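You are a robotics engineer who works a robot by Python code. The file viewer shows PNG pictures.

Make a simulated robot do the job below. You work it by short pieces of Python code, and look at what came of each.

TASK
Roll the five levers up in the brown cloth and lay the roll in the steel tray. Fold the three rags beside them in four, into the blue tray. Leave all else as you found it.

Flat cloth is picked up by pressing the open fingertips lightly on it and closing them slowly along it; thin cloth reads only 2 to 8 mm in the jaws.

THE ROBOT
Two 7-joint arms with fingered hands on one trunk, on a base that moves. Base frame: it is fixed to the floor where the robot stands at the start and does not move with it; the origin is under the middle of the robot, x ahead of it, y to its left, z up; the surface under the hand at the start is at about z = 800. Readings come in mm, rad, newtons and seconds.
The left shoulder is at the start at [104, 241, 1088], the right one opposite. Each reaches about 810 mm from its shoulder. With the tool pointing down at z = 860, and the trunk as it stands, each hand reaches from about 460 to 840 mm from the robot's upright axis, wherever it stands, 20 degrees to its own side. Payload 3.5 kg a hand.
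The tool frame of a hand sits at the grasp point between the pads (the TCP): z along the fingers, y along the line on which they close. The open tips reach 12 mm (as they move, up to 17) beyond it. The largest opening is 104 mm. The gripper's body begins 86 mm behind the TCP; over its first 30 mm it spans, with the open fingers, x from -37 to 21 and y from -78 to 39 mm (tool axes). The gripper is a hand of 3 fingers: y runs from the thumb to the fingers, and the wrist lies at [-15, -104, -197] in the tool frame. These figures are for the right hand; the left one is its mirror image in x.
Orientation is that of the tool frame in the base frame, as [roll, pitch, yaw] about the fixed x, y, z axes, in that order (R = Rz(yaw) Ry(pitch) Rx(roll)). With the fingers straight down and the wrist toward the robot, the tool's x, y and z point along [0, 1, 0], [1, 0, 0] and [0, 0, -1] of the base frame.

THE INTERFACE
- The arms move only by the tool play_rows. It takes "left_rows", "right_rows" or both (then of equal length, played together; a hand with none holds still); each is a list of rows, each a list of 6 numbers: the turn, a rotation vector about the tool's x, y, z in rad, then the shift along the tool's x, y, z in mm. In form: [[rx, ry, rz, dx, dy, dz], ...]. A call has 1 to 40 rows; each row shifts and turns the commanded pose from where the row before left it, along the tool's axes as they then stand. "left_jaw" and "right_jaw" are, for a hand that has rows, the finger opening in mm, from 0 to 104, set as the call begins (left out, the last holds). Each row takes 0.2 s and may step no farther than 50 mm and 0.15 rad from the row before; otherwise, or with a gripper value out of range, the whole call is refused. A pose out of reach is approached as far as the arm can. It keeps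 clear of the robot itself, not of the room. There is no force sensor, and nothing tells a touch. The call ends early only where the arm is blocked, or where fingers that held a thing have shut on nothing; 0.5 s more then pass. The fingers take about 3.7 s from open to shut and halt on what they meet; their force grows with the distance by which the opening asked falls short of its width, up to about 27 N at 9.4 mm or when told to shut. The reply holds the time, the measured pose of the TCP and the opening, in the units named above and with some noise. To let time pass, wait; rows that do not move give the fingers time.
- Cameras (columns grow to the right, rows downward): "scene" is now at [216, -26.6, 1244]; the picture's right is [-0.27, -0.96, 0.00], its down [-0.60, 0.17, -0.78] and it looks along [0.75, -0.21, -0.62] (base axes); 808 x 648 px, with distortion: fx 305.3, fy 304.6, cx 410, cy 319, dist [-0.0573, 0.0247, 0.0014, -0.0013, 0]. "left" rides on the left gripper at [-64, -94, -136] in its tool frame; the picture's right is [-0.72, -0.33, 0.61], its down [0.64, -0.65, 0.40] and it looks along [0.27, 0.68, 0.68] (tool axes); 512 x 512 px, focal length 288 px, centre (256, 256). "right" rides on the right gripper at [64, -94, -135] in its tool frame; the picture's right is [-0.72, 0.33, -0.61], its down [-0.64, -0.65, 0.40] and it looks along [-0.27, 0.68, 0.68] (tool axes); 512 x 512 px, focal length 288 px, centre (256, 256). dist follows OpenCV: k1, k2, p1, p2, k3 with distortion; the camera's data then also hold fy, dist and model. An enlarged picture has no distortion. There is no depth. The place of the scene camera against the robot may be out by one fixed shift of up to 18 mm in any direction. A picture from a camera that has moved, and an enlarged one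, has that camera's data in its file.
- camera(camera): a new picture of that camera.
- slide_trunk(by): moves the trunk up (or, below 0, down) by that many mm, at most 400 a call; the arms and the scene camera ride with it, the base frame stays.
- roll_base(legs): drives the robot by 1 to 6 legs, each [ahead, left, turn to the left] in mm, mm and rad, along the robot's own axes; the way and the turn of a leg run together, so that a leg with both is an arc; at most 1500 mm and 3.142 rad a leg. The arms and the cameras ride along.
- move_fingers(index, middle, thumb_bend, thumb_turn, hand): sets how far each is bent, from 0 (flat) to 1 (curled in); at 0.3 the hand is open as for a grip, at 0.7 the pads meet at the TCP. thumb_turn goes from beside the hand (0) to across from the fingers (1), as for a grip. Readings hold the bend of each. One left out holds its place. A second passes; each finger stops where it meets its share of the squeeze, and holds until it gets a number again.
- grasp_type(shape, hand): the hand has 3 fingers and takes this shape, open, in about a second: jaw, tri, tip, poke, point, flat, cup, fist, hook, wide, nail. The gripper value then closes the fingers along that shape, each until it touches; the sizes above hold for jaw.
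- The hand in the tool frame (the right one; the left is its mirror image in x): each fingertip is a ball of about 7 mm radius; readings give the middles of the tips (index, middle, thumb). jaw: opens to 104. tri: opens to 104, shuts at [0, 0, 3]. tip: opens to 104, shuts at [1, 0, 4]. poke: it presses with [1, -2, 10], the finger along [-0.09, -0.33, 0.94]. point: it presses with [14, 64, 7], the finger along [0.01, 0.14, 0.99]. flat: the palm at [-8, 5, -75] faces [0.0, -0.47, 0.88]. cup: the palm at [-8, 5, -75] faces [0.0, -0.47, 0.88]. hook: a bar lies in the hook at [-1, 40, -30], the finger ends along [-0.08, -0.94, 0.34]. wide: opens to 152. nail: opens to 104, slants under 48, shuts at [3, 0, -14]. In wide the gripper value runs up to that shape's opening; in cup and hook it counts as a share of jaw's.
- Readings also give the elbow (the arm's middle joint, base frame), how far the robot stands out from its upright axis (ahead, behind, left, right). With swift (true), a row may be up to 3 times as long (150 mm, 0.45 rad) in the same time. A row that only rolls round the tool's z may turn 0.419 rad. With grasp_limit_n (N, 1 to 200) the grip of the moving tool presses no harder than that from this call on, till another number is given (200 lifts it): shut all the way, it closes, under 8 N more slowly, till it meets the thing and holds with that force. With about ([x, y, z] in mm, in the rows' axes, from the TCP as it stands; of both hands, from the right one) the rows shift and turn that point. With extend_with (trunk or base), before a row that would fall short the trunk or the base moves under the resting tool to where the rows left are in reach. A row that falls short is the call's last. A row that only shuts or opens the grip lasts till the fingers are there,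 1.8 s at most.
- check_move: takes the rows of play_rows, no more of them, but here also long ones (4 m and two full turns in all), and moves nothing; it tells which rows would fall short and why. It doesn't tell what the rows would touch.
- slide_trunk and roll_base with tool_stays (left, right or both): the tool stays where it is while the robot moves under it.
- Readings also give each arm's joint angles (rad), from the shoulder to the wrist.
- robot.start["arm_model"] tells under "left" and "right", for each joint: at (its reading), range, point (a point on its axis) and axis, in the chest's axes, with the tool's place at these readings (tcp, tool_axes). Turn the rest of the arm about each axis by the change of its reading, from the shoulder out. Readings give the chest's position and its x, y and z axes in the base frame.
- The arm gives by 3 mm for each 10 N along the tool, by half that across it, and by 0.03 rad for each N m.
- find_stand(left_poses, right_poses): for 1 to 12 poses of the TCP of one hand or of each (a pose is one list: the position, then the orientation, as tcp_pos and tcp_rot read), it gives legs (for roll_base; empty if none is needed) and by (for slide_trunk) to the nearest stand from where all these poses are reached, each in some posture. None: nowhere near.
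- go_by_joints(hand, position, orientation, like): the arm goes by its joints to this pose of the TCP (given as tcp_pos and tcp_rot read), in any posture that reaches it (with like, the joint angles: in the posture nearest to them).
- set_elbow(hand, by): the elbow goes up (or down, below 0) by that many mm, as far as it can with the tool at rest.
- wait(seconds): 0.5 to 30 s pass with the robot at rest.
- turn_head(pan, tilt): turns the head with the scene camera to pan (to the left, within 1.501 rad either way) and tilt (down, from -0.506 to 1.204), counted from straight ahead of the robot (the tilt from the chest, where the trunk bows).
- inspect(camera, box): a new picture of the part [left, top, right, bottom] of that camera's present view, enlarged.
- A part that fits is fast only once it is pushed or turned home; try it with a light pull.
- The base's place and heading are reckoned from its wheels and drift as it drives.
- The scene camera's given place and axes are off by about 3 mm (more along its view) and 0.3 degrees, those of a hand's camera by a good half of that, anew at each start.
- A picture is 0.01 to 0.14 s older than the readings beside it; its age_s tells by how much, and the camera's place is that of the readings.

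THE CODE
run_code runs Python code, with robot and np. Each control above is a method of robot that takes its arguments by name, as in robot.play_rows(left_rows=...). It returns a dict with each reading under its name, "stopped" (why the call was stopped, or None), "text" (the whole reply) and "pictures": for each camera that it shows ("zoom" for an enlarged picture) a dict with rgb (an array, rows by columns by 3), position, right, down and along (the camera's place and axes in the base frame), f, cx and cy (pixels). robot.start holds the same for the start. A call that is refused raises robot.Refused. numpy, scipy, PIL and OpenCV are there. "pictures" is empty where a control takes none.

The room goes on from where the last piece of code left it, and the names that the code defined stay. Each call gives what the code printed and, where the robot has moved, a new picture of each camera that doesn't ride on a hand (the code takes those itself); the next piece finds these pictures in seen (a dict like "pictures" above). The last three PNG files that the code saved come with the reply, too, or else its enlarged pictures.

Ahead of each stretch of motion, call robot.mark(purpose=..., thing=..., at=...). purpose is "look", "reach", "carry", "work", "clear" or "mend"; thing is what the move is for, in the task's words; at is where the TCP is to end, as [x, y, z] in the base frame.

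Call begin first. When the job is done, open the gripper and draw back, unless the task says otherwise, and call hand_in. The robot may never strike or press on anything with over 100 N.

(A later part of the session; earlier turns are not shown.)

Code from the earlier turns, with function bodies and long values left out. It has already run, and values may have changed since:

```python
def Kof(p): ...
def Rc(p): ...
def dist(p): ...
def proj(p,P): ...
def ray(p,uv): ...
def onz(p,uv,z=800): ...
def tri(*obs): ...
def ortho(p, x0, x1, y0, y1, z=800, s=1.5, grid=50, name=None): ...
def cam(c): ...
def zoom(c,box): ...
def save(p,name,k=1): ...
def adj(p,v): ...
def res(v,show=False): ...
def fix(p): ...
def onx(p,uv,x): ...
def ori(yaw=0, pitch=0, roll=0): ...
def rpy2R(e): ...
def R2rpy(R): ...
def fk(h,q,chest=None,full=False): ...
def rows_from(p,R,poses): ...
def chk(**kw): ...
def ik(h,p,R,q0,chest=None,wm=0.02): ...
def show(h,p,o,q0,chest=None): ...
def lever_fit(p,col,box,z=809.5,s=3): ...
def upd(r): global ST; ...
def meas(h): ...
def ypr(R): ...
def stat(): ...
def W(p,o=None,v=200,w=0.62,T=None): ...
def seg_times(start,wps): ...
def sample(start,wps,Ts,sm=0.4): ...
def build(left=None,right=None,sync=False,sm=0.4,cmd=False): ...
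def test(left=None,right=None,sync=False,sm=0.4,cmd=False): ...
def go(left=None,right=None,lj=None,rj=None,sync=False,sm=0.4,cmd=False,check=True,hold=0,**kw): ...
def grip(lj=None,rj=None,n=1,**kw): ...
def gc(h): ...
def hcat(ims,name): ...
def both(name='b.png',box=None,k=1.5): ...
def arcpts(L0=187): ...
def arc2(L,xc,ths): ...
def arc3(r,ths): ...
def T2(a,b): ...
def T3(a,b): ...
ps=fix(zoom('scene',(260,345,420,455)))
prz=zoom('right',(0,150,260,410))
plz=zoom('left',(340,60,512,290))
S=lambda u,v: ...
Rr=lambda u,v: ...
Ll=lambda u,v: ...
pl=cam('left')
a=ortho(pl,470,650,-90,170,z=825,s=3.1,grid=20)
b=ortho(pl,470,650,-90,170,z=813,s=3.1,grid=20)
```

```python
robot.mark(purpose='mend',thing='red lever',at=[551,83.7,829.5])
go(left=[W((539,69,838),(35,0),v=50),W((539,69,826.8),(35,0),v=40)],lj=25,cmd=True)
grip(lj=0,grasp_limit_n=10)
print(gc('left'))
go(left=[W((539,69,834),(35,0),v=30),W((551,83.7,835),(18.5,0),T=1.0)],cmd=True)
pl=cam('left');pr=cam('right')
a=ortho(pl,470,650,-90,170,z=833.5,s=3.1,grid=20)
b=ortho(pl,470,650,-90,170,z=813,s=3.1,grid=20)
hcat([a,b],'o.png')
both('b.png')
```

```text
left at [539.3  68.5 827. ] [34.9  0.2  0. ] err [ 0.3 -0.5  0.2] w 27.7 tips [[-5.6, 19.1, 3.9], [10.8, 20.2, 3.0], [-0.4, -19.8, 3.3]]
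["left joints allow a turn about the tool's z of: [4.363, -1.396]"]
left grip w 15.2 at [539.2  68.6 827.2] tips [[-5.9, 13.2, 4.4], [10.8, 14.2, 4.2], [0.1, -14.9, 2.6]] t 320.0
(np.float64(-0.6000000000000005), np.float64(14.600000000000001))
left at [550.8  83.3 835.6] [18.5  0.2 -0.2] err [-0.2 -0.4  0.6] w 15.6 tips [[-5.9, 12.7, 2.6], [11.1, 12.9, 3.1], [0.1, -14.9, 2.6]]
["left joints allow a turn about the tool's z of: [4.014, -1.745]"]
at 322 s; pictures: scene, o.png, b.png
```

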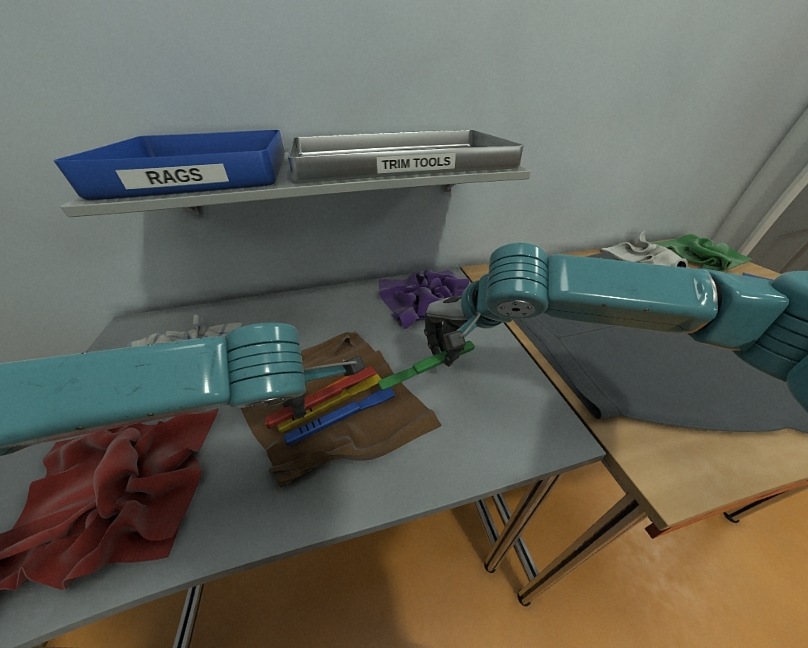

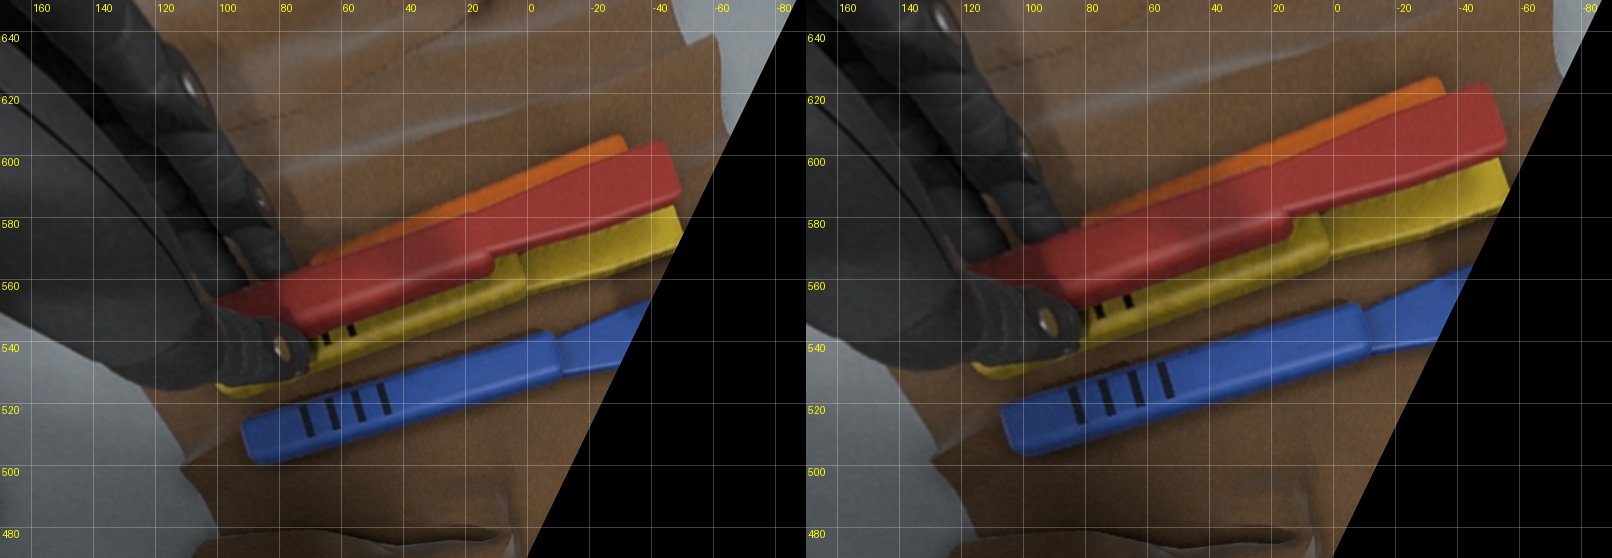

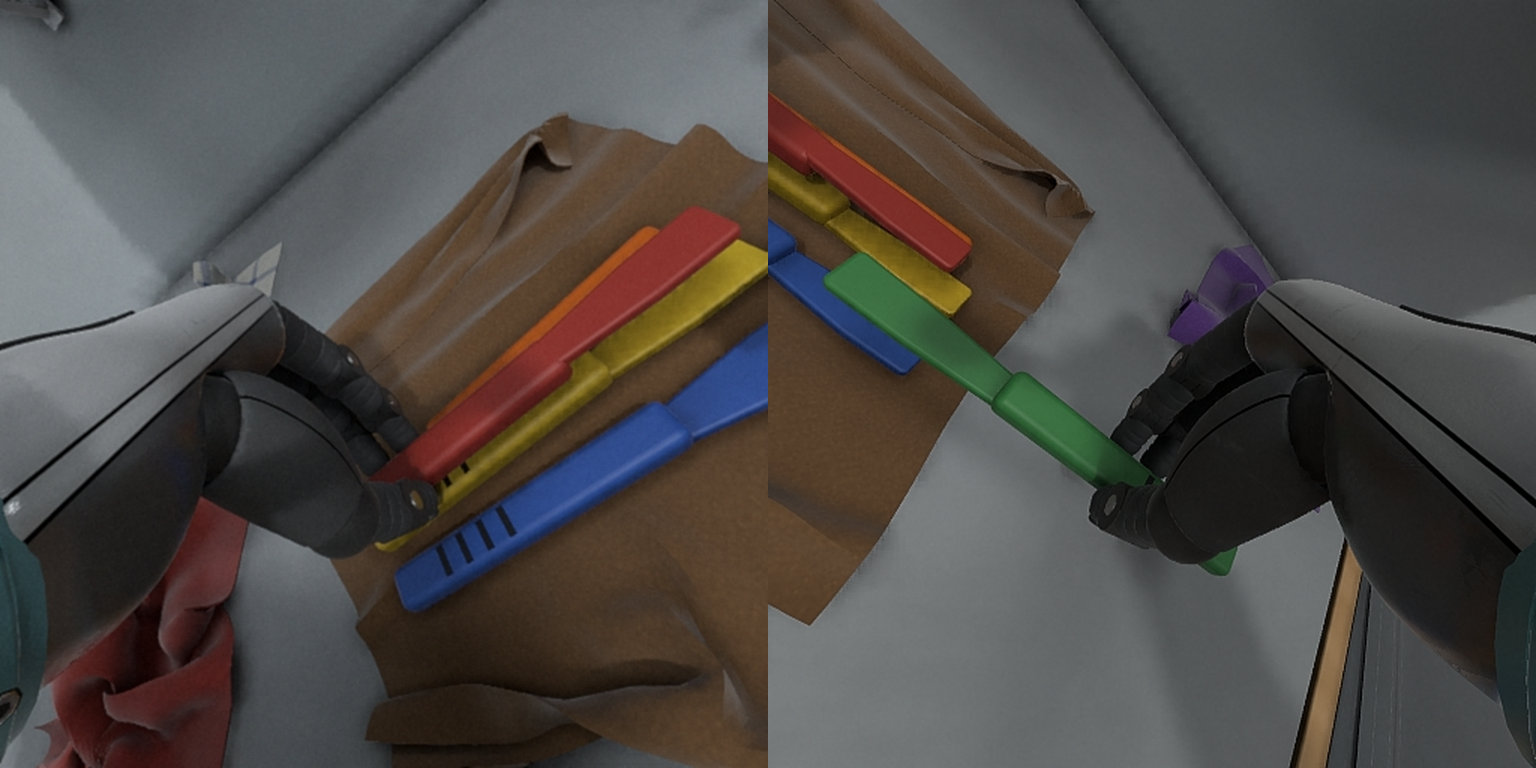

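```python
robot.mark(purpose='mend',thing='red lever',at=[550,83.4,829])
go(left=[W((549.8,83.3,829.2),(18.3,0),v=25)],cmd=True)
grip(lj=30)
robot.mark(purpose='mend',thing='green lever',at=[545,-4.6,843])
go(left=[W((549.8,84,860),(18,0),v=100),W((490,215,875),(10,0),v=220)],
   right=[W((570,-168,865),(14,0),T=0.7),W((546,-12,852),(16,0),v=170),W((545,-4.6,843),(16,0),v=60)],cmd=True)
pr=cam('right');pl=cam('left')
a=ortho(pr,470,650,-90,170,z=841.5,s=3.1,grid=20)
b=ortho(pr,470,650,-90,170,z=813,s=3.1,grid=20)
hcat([a,b],'o.png')
both('b.png')
```

```text
left at [550.4  83.3 829.9] [18.5  0.2 -0.2] err [0.6 0.  0.7] w 15.2 tips [[-4.2, 13.3, 3.3], [11.1, 12.9, 3.1], [0.1, -14.9, 2.6]]
["left joints allow a turn about the tool's z of: [4.014, -1.745]"]
left grip w 29.5 at [550.3  83.2 830. ] tips [[-5.9, 21.4, 4.1], [12.0, 22.2, 3.6], [0.4, -21.4, 3.5]] t 324.6
left at [489.4 214.5 875.1] [10.3 -0.  -0.2] err [-0.6 -0.5  0.1] w 29.7 tips [[-5.9, 21.4, 4.1], [12.0, 22.2, 3.6], [-0.5, -22.7, 2.6]]
right at [545.3  -4.  843.3] [16.   0.   0.4] err [0.3 0.6 0.3] w 12.3 tips [[5.5, 13.0, 3.9], [-11.0, 13.0, 3.6], [0.7, -15.5, 2.6]]
["left joints allow a turn about the tool's z of: [4.189, -1.571]", "right joints allow a turn about the tool's z of: [2.094, -2.443]"]
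at 327 s; pictures: scene, o.png, b.png
```

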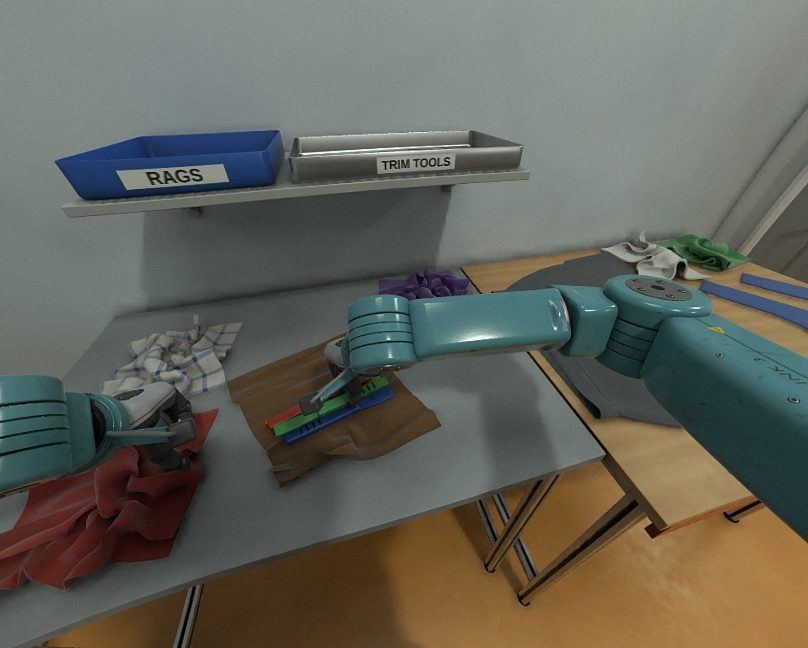

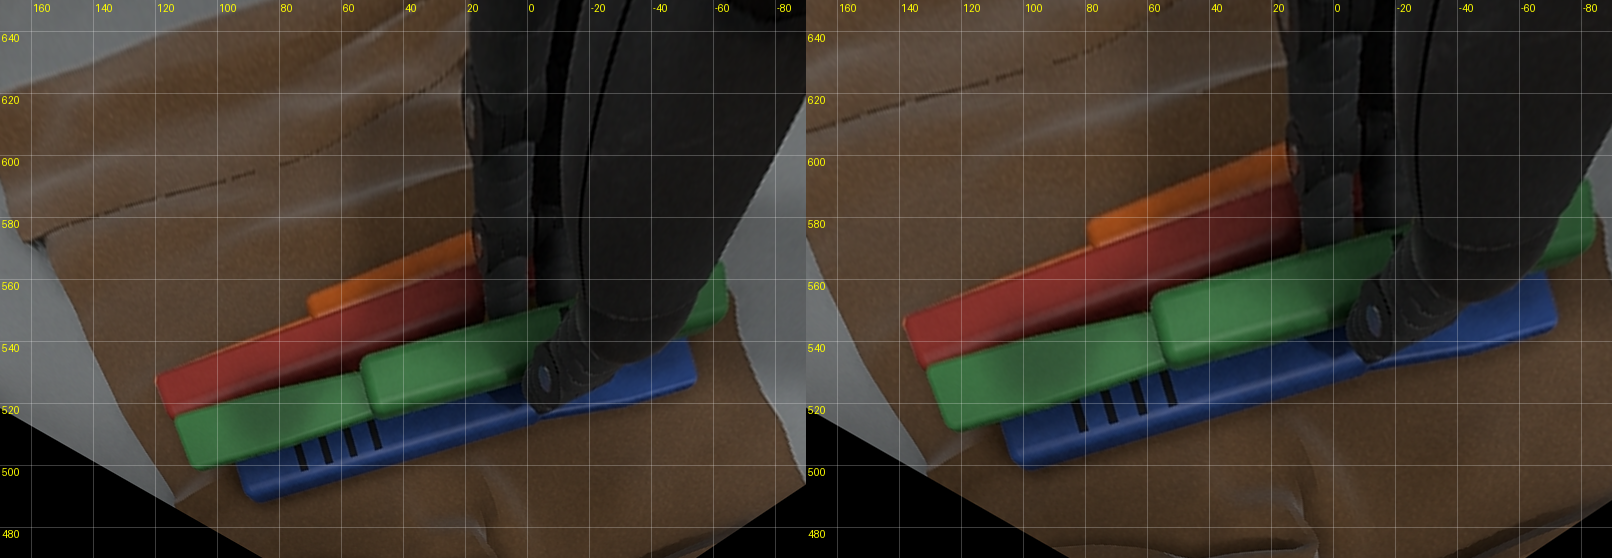

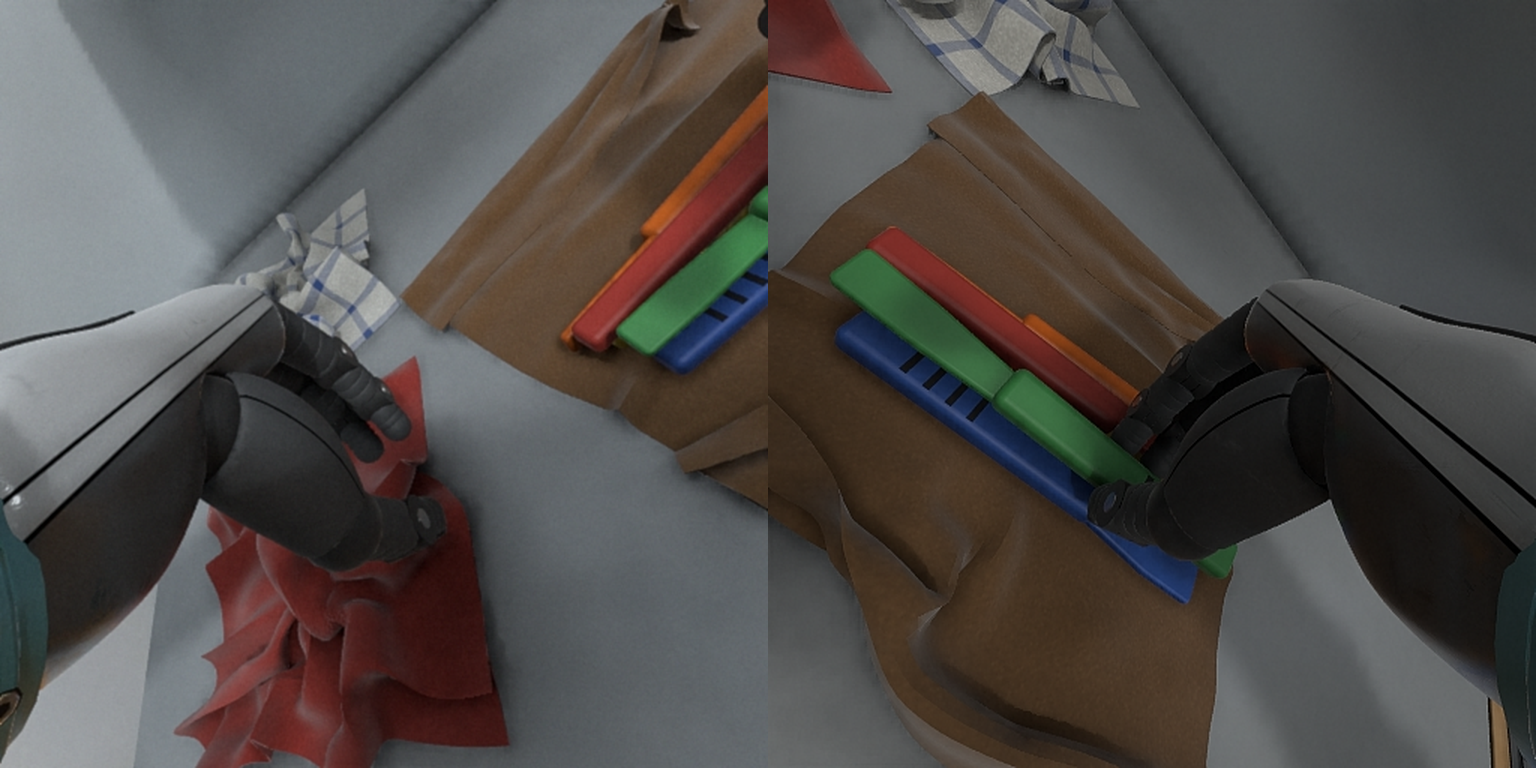

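```python
robot.mark(purpose='mend',thing='green lever',at=[544.5,-4.6,827.5])
go(right=[W((544.5,-4.6,827.5),(16,0),v=35)],cmd=True)
grip(rj=23)
robot.mark(purpose='work',thing='five levers',at=[562,34,814])
go(right=[W((544,-4.6,845),(16,0),v=70)],cmd=True)
go(right=[W((559.5,33,847),(18,0),T=1.4)],rj=82,cmd=True,hold=2)
go(right=[W((559.5,33,814.2),(18,0),v=60)],cmd=True)
go(right=[W((562.5,34,814.2),(18.5,0),T=1.0)],rj=50,cmd=True,grasp_limit_n=8,hold=2)
print(gc('right'))
both('b.png')
save(zoom('scene',(230,340,450,490)),'z.png',1.5)
```

```text
right at [544.8  -3.6 829.2] [16.   0.2  0.4] err [0.3 1.  1.7] w 12.8 tips [[5.5, 13.0, 3.9], [-11.0, 13.0, 3.6], [0.2, -15.4, 2.6]]
["right joints allow a turn about the tool's z of: [2.094, -2.443]"]
right grip w 22.4 at [544.4  -3.6 827.8] tips [[6.4, 17.6, 3.9], [-11.9, 19.2, 3.2], [0.6, -21.5, 2.6]] t 330.2
right at [543.9  -3.9 845.4] [16.1  0.1  0.4] err [-0.1  0.7  0.4] w 21.6 tips [[6.4, 17.6, 3.9], [-11.3, 19.3, 3.8], [0.7, -20.1, 3.5]]
["right joints allow a turn about the tool's z of: [2.269, -2.443]"]
right at [559.5  33.4 847. ] [17.8 -0.1  0.3] err [0.  0.4 0. ] w 81.0 tips [[6.0, 47.9, 3.8], [-11.0, 47.6, 4.7], [0.4, -49.2, 2.6]]
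["right joints allow a turn about the tool's z of: [1.745, -1.92]"]
right at [559.6  33.5 814.3] [17.8 -0.1  0.2] err [0.1 0.5 0.1] w 81.0 tips [[6.0, 47.9, 3.8], [-11.0, 47.6, 4.7], [0.4, -49.2, 2.6]]
["right joints allow a turn about the tool's z of: [1.571, -1.92]"]
right at [561.5  34.2 815. ] [18.3 -0.   0.3] err [-1.   0.2  0.8] w 50.4 tips [[5.5, 31.5, 4.3], [-10.8, 32.0, 4.5], [0.6, -32.5, 3.8]]
["right joints allow a turn about the tool's z of: [1.571, -1.92]"]
(np.float64(-0.375), np.float64(50.25))
at 338 s; pictures: scene, b.png, z.png
```

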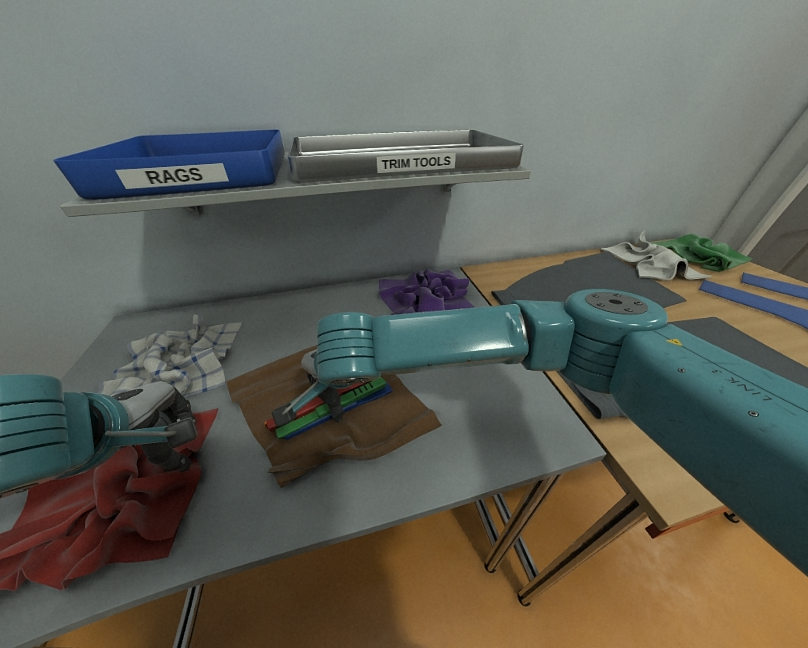

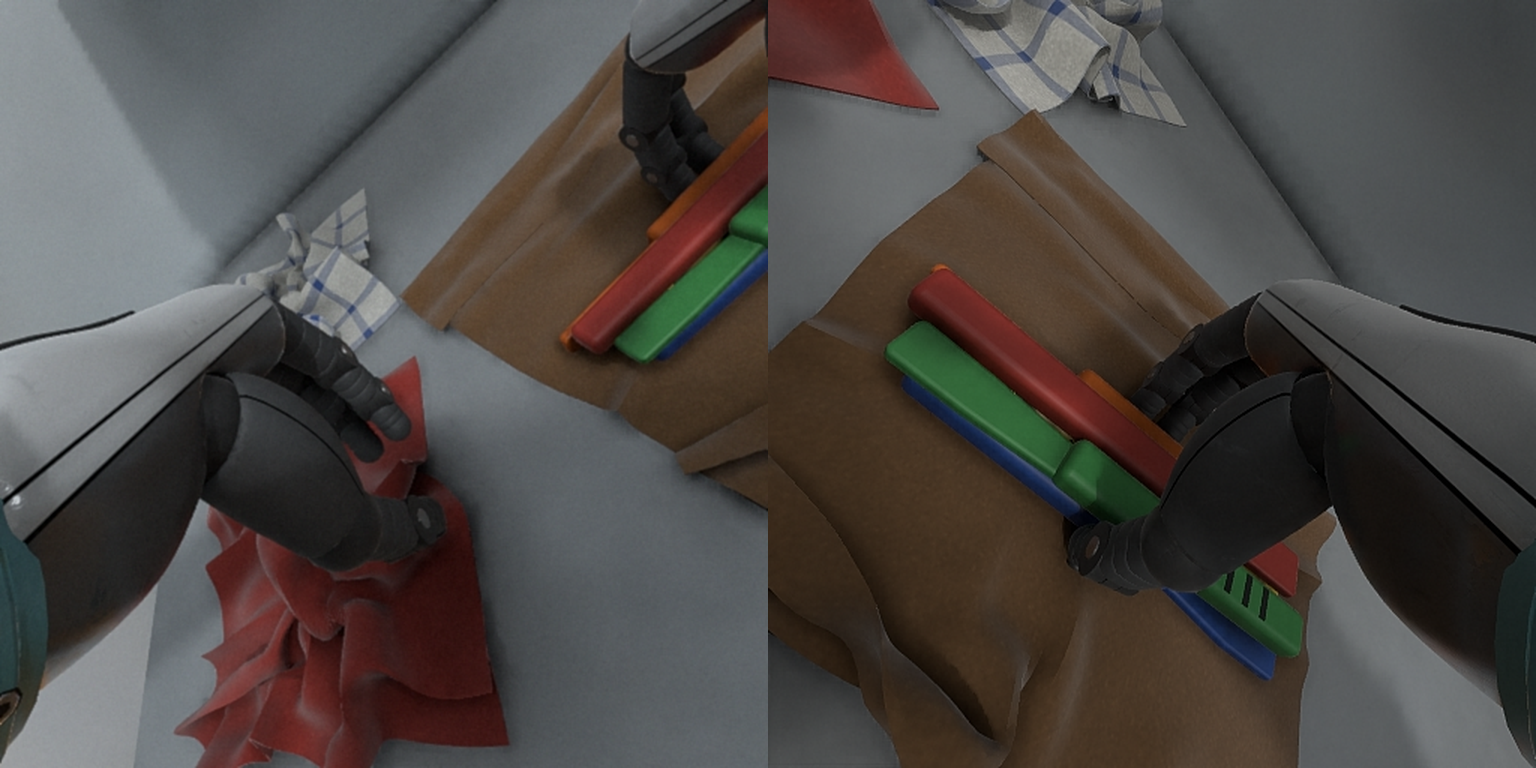

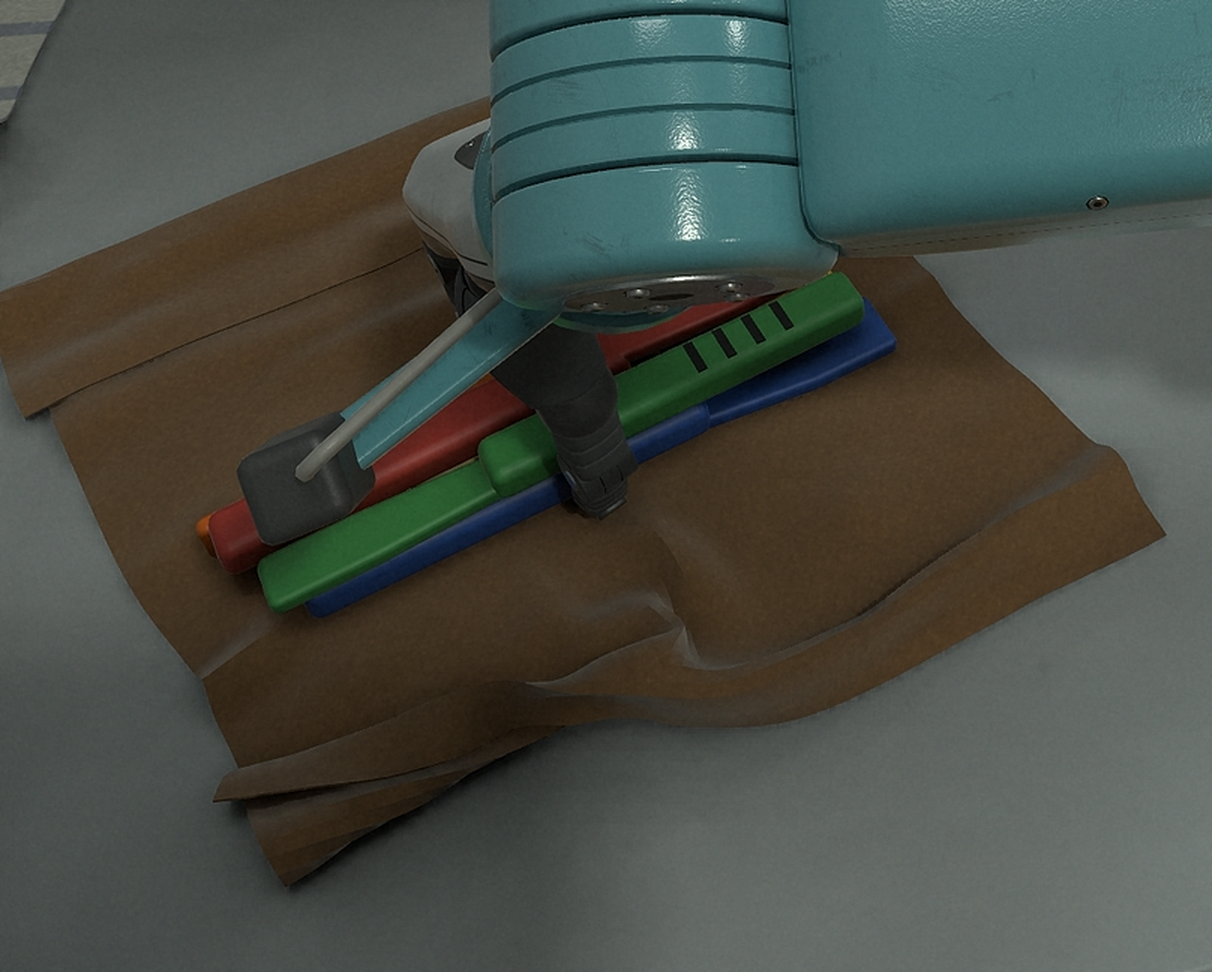

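```python
robot.mark(purpose='reach',thing='brown cloth',at=[495,-112,860])
grip(rj=62)
go(right=[W((562,34,852),(18,0),v=90),W((505,-112,868),(15,0),v=190)],
   left=[W((489,212,875),(10,0),T=0.6),W((478,135,868),(5,0),v=110)],lj=35,cmd=True)
grip(rj=35)
pr=cam('right');pl=cam('left');p=fix(zoom('scene',(220,340,470,520)))
a=ortho(p,410,650,-160,190,z=802,s=2.6,grid=20,name='o.png')
both('b.png');save(p,'z.png',1.5)
```

```text
right grip w 63.1 at [561.6  34.1 814.9] tips [[5.9, 38.6, 4.1], [-10.3, 39.9, 3.8], [-0.8, -39.3, 3.9]] t 338.6
left at [477.9 135.2 868.6] [5.2 0.1 0. ] err [-0.1  0.2  0.6] w 35.0 tips [[-5.8, 24.1, 3.6], [10.5, 25.4, 3.6], [-0.2, -24.6, 2.9]]
right at [ 504.6 -112.1  868. ] [15.3  0.1  0.3] err [-0.4 -0.1  0. ] w 63.1 tips [[6.4, 37.7, 3.7], [-10.3, 39.9, 3.8], [-0.8, -39.3, 3.9]]
["left joints allow a turn about the tool's z of: [4.363, -1.396]", "right joints allow a turn about the tool's z of: [1.92, -3.84]"]
right grip w 33.9 at [ 504.6 -111.8  868. ] tips [[5.9, 22.5, 4.1], [-10.5, 24.3, 3.5], [0.3, -24.4, 3.1]] t 342.2
at 342 s; pictures: scene, o.png, b.png, z.png
```

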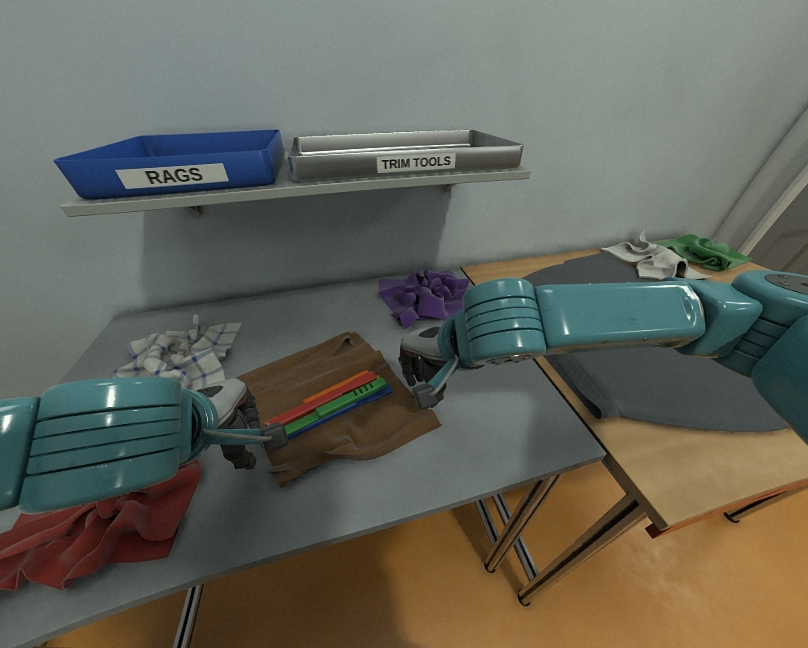

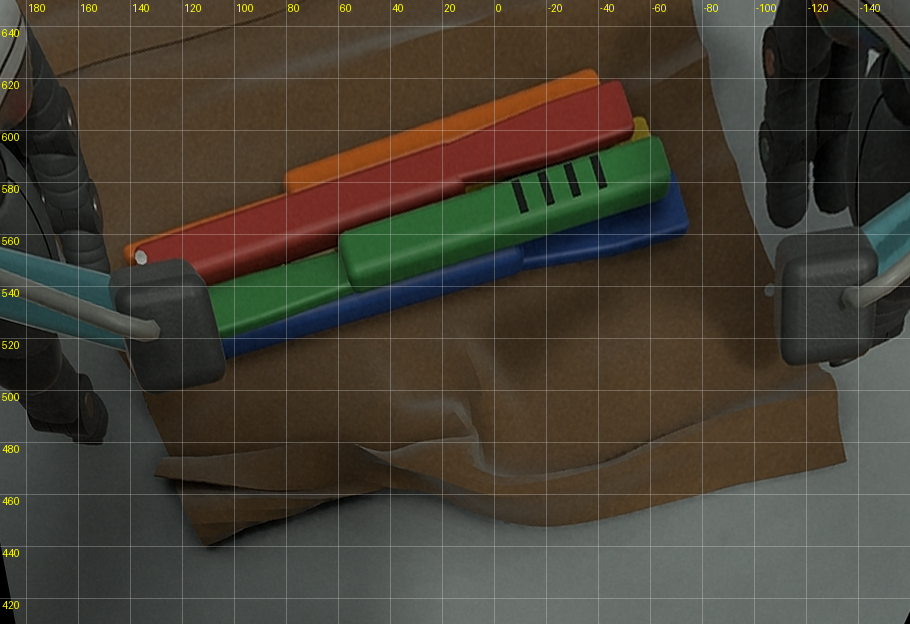

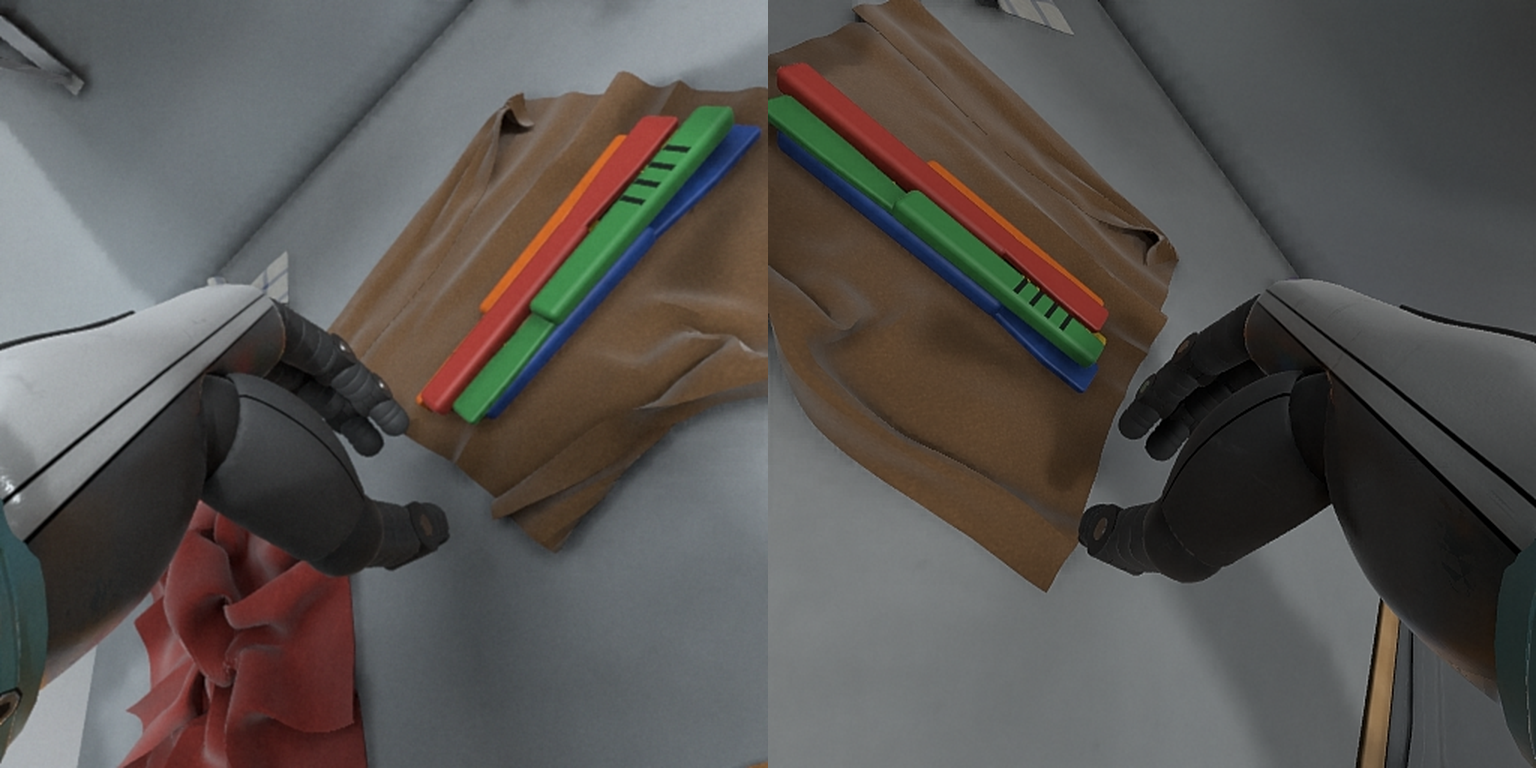

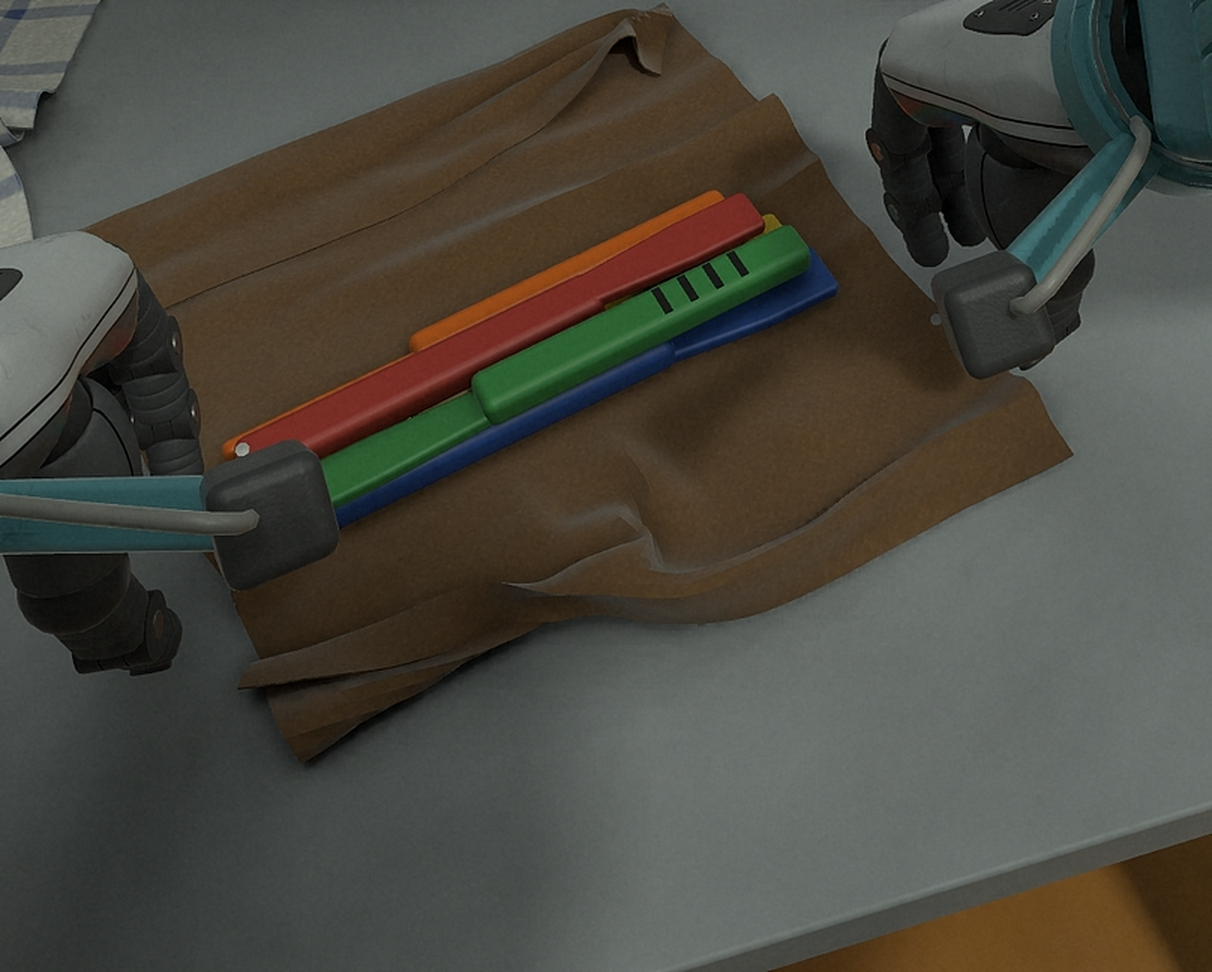

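```python
plz=zoom('left',(300,230,480,410));ps=fix(zoom('scene',(255,440,345,500)))
save(plz,'l.png',2);save(ps,'s.png',1.3)
```

```text
at 342 s; pictures: l.png, s.png
```

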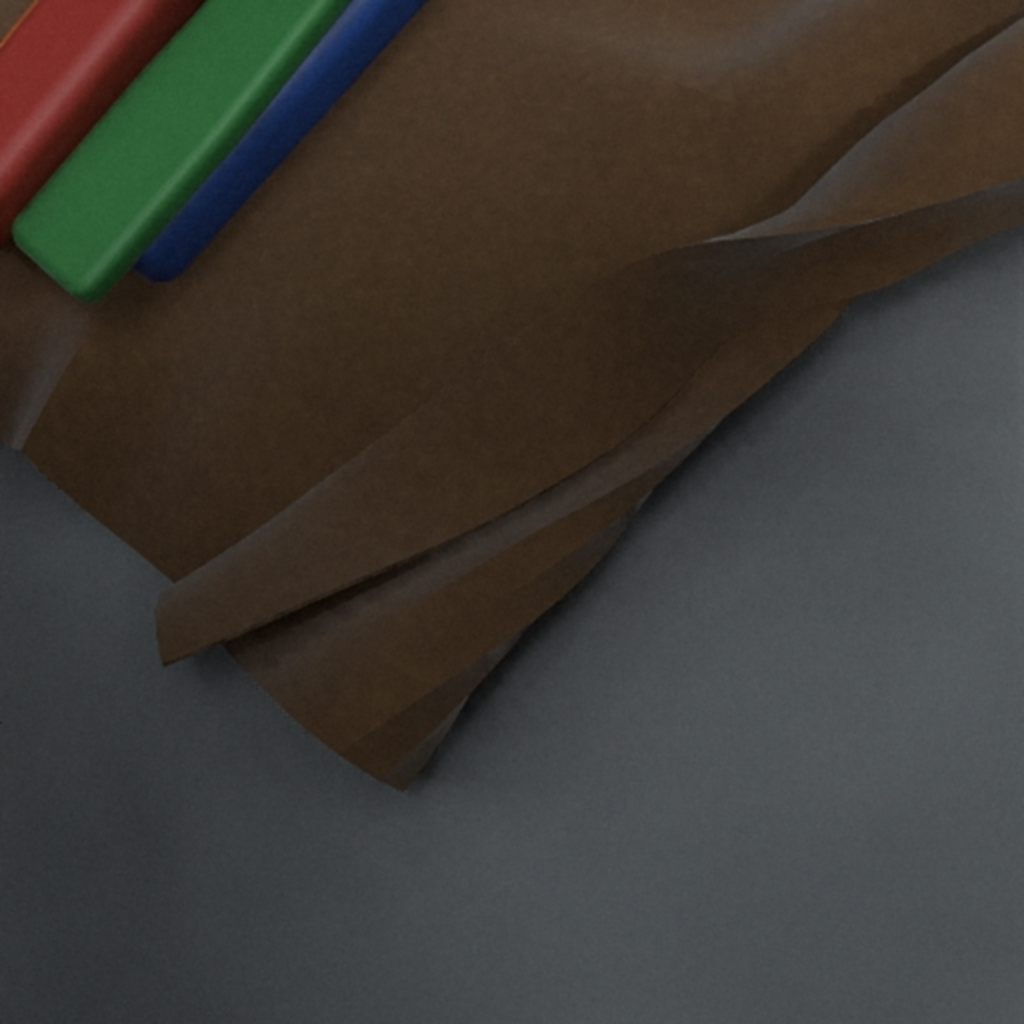

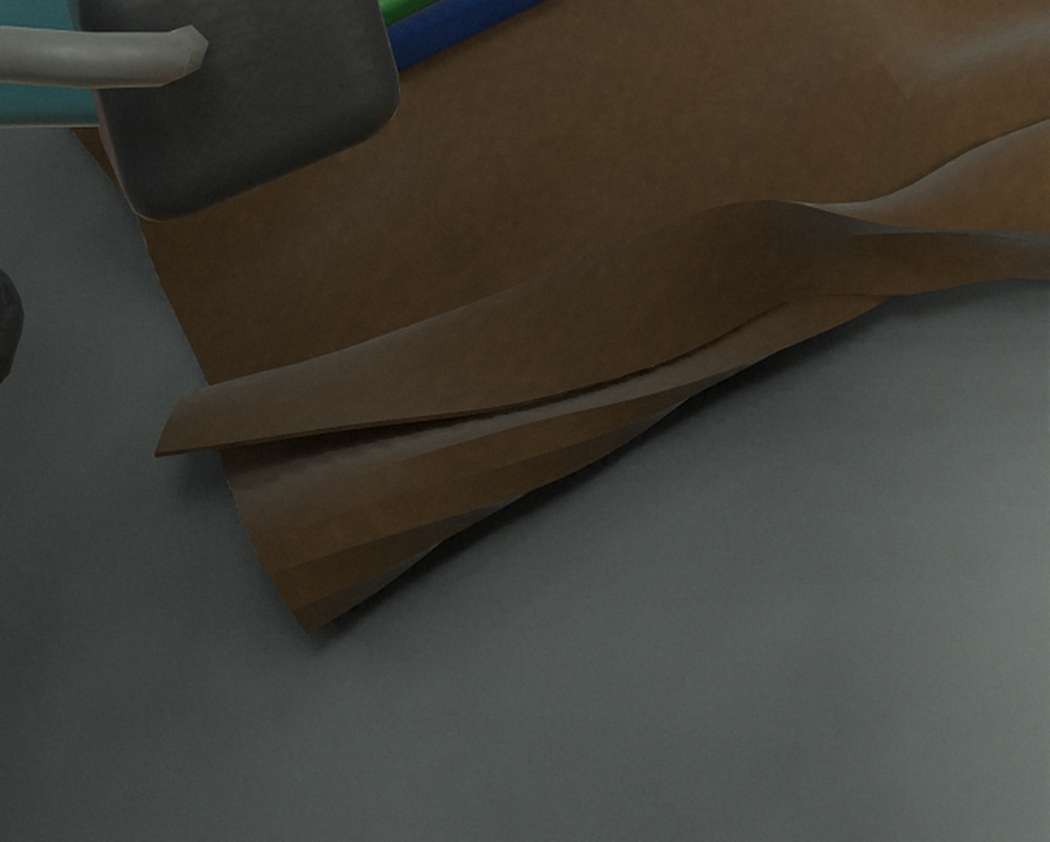

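```python
S=lambda u,v:(ps,(u/1.3,v/1.3));Ll=lambda u,v:(plz,(u/2,v/2))
for n,a in dict(corner=(S(156,456),Ll(165,663)),cr2=(S(185,396),Ll(160,595)),cr1=(S(310,632),Ll(403,789)),mid=(S(222,450),Ll(228,643)),edge=(S(210,385),Ll(178,581)),peak=(S(765,201),Ll(705,241))).items():
    print(n,tri(*a))
print(test(left=[W((455,112,812),(5,0))]))
```

```text
corner (array([468.4, 131.5, 799.3]), array([0.3, 0.3]))
cr2 (array([480.5, 131.3, 790. ]), array([0.1, 0.1]))
cr1 (array([443.3, 112.9, 795.4]), array([0.2, 0.2]))
mid (array([466.3, 122.9, 800.2]), array([0.1, 0.1]))
edge (array([480.4, 127.8, 791.2]), array([0., 0.]))
peak (array([466.8,  51.8, 826.3]), array([1.2, 1.2]))
every row is in reach
at 342 s; pictures: scene
```

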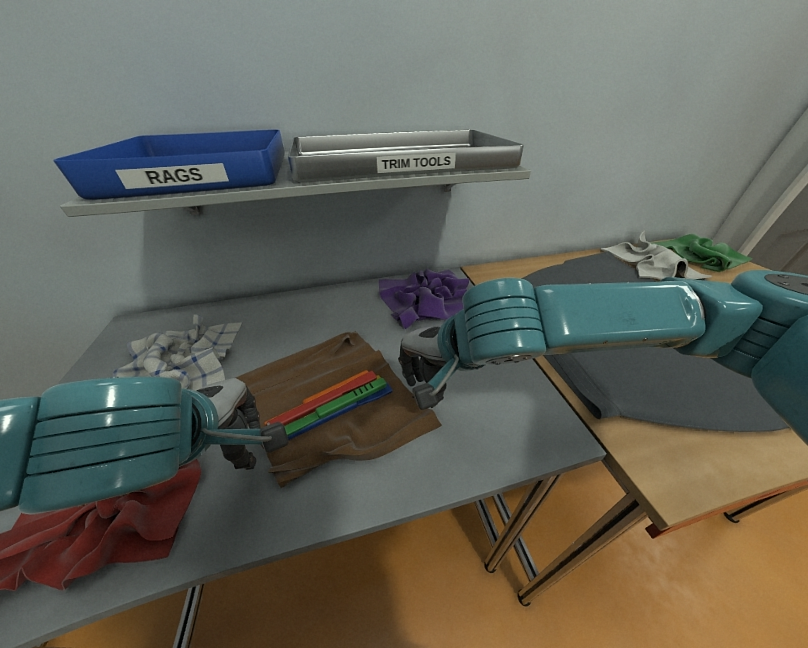

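```python
robot.mark(purpose='reach',thing='brown cloth',at=[498,-114.5,810])
uR=np.array([np.cos(np.radians(15)),np.sin(np.radians(15)),0])
PR=np.array([498,-114.5,809.9]);PL=np.array([468.5,110,814.3])
go(right=[W(PR+[0,0,14],(15,0.4),v=110),W(PR,(15,0.4),v=40)],left=[W(PL+[0,0,16],(5,0),v=110),W(PL,(5,0),v=40)],lj=28,cmd=True,sync=True)
go(right=[W(PR+12*uR,(15,0.4),T=1.1)],left=[W(PL,(5,0),T=1.1)],lj=0,rj=0,cmd=True,grasp_limit_n=18,hold=2)
robot.mark(purpose='work',thing='brown cloth',at=[515,-108,835])
go(right=[W(PR+16*uR+[0,0,24],(15,0),v=60)],left=[W(PL+[3,2,24],(6,0),v=60)],cmd=True,sync=True)
both('b.png',(130,200,370,440))
save(zoom('scene',(220,340,470,520)),'z.png',1.5)
```

```text
left at [468.6 109.7 814.5] [ 5.2  0.1 -0.1] err [ 0.1 -0.3  0.2] w 28.8 tips [[-5.6, 20.1, 3.8], [10.4, 20.9, 3.7], [0.4, -22.6, 2.8]]
right at [ 497.4 -113.9  812.4] [14.8  0.2  0.3] err [-0.6  0.6  2.5] w 36.3 tips [[5.9, 24.7, 4.0], [-10.6, 25.4, 4.0], [0.4, -25.8, 3.2]]
["left joints allow a turn about the tool's z of: [1.222, -1.396]", "right joints allow a turn about the tool's z of: [1.92, -3.84]"]
left at [468.4 109.7 815.3] [ 5.2  0.1 -0.1] err [-0.1 -0.3  1. ] w 0.0 tips [[-4.5, 2.1, 3.7], [7.8, 1.1, 4.7], [2.3, -8.0, 4.2]]
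right at [ 508.6 -110.8  812.6] [14.9  0.1  0.3] err [-1.   0.6  2.7] w 0.0 tips [[6.3, 1.3, 4.3], [-12.4, 3.1, 2.5], [-1.0, -7.8, 2.5]]
["left joints allow a turn about the tool's z of: [1.222, -1.396]", "right joints allow a turn about the tool's z of: [1.92, -3.84]"]
left at [471.6 111.8 839. ] [ 6.1  0.  -0.1] err [ 0.1 -0.2  0.7] w 0.0 tips [[-4.5, 2.1, 3.7], [7.8, 1.1, 4.7], [2.3, -8.0, 4.2]]
right at [ 513.1 -110.   834.1] [14.8  0.1  0.3] err [-0.4  0.4  0.2] w 0.0 tips [[6.3, 1.3, 4.3], [-12.4, 3.1, 2.5], [-1.0, -7.8, 2.5]]
["left joints allow a turn about the tool's z of: [4.363, -1.396]", "right joints allow a turn about the tool's z of: [1.92, -3.84]"]
at 350 s; pictures: scene, b.png, z.png
```

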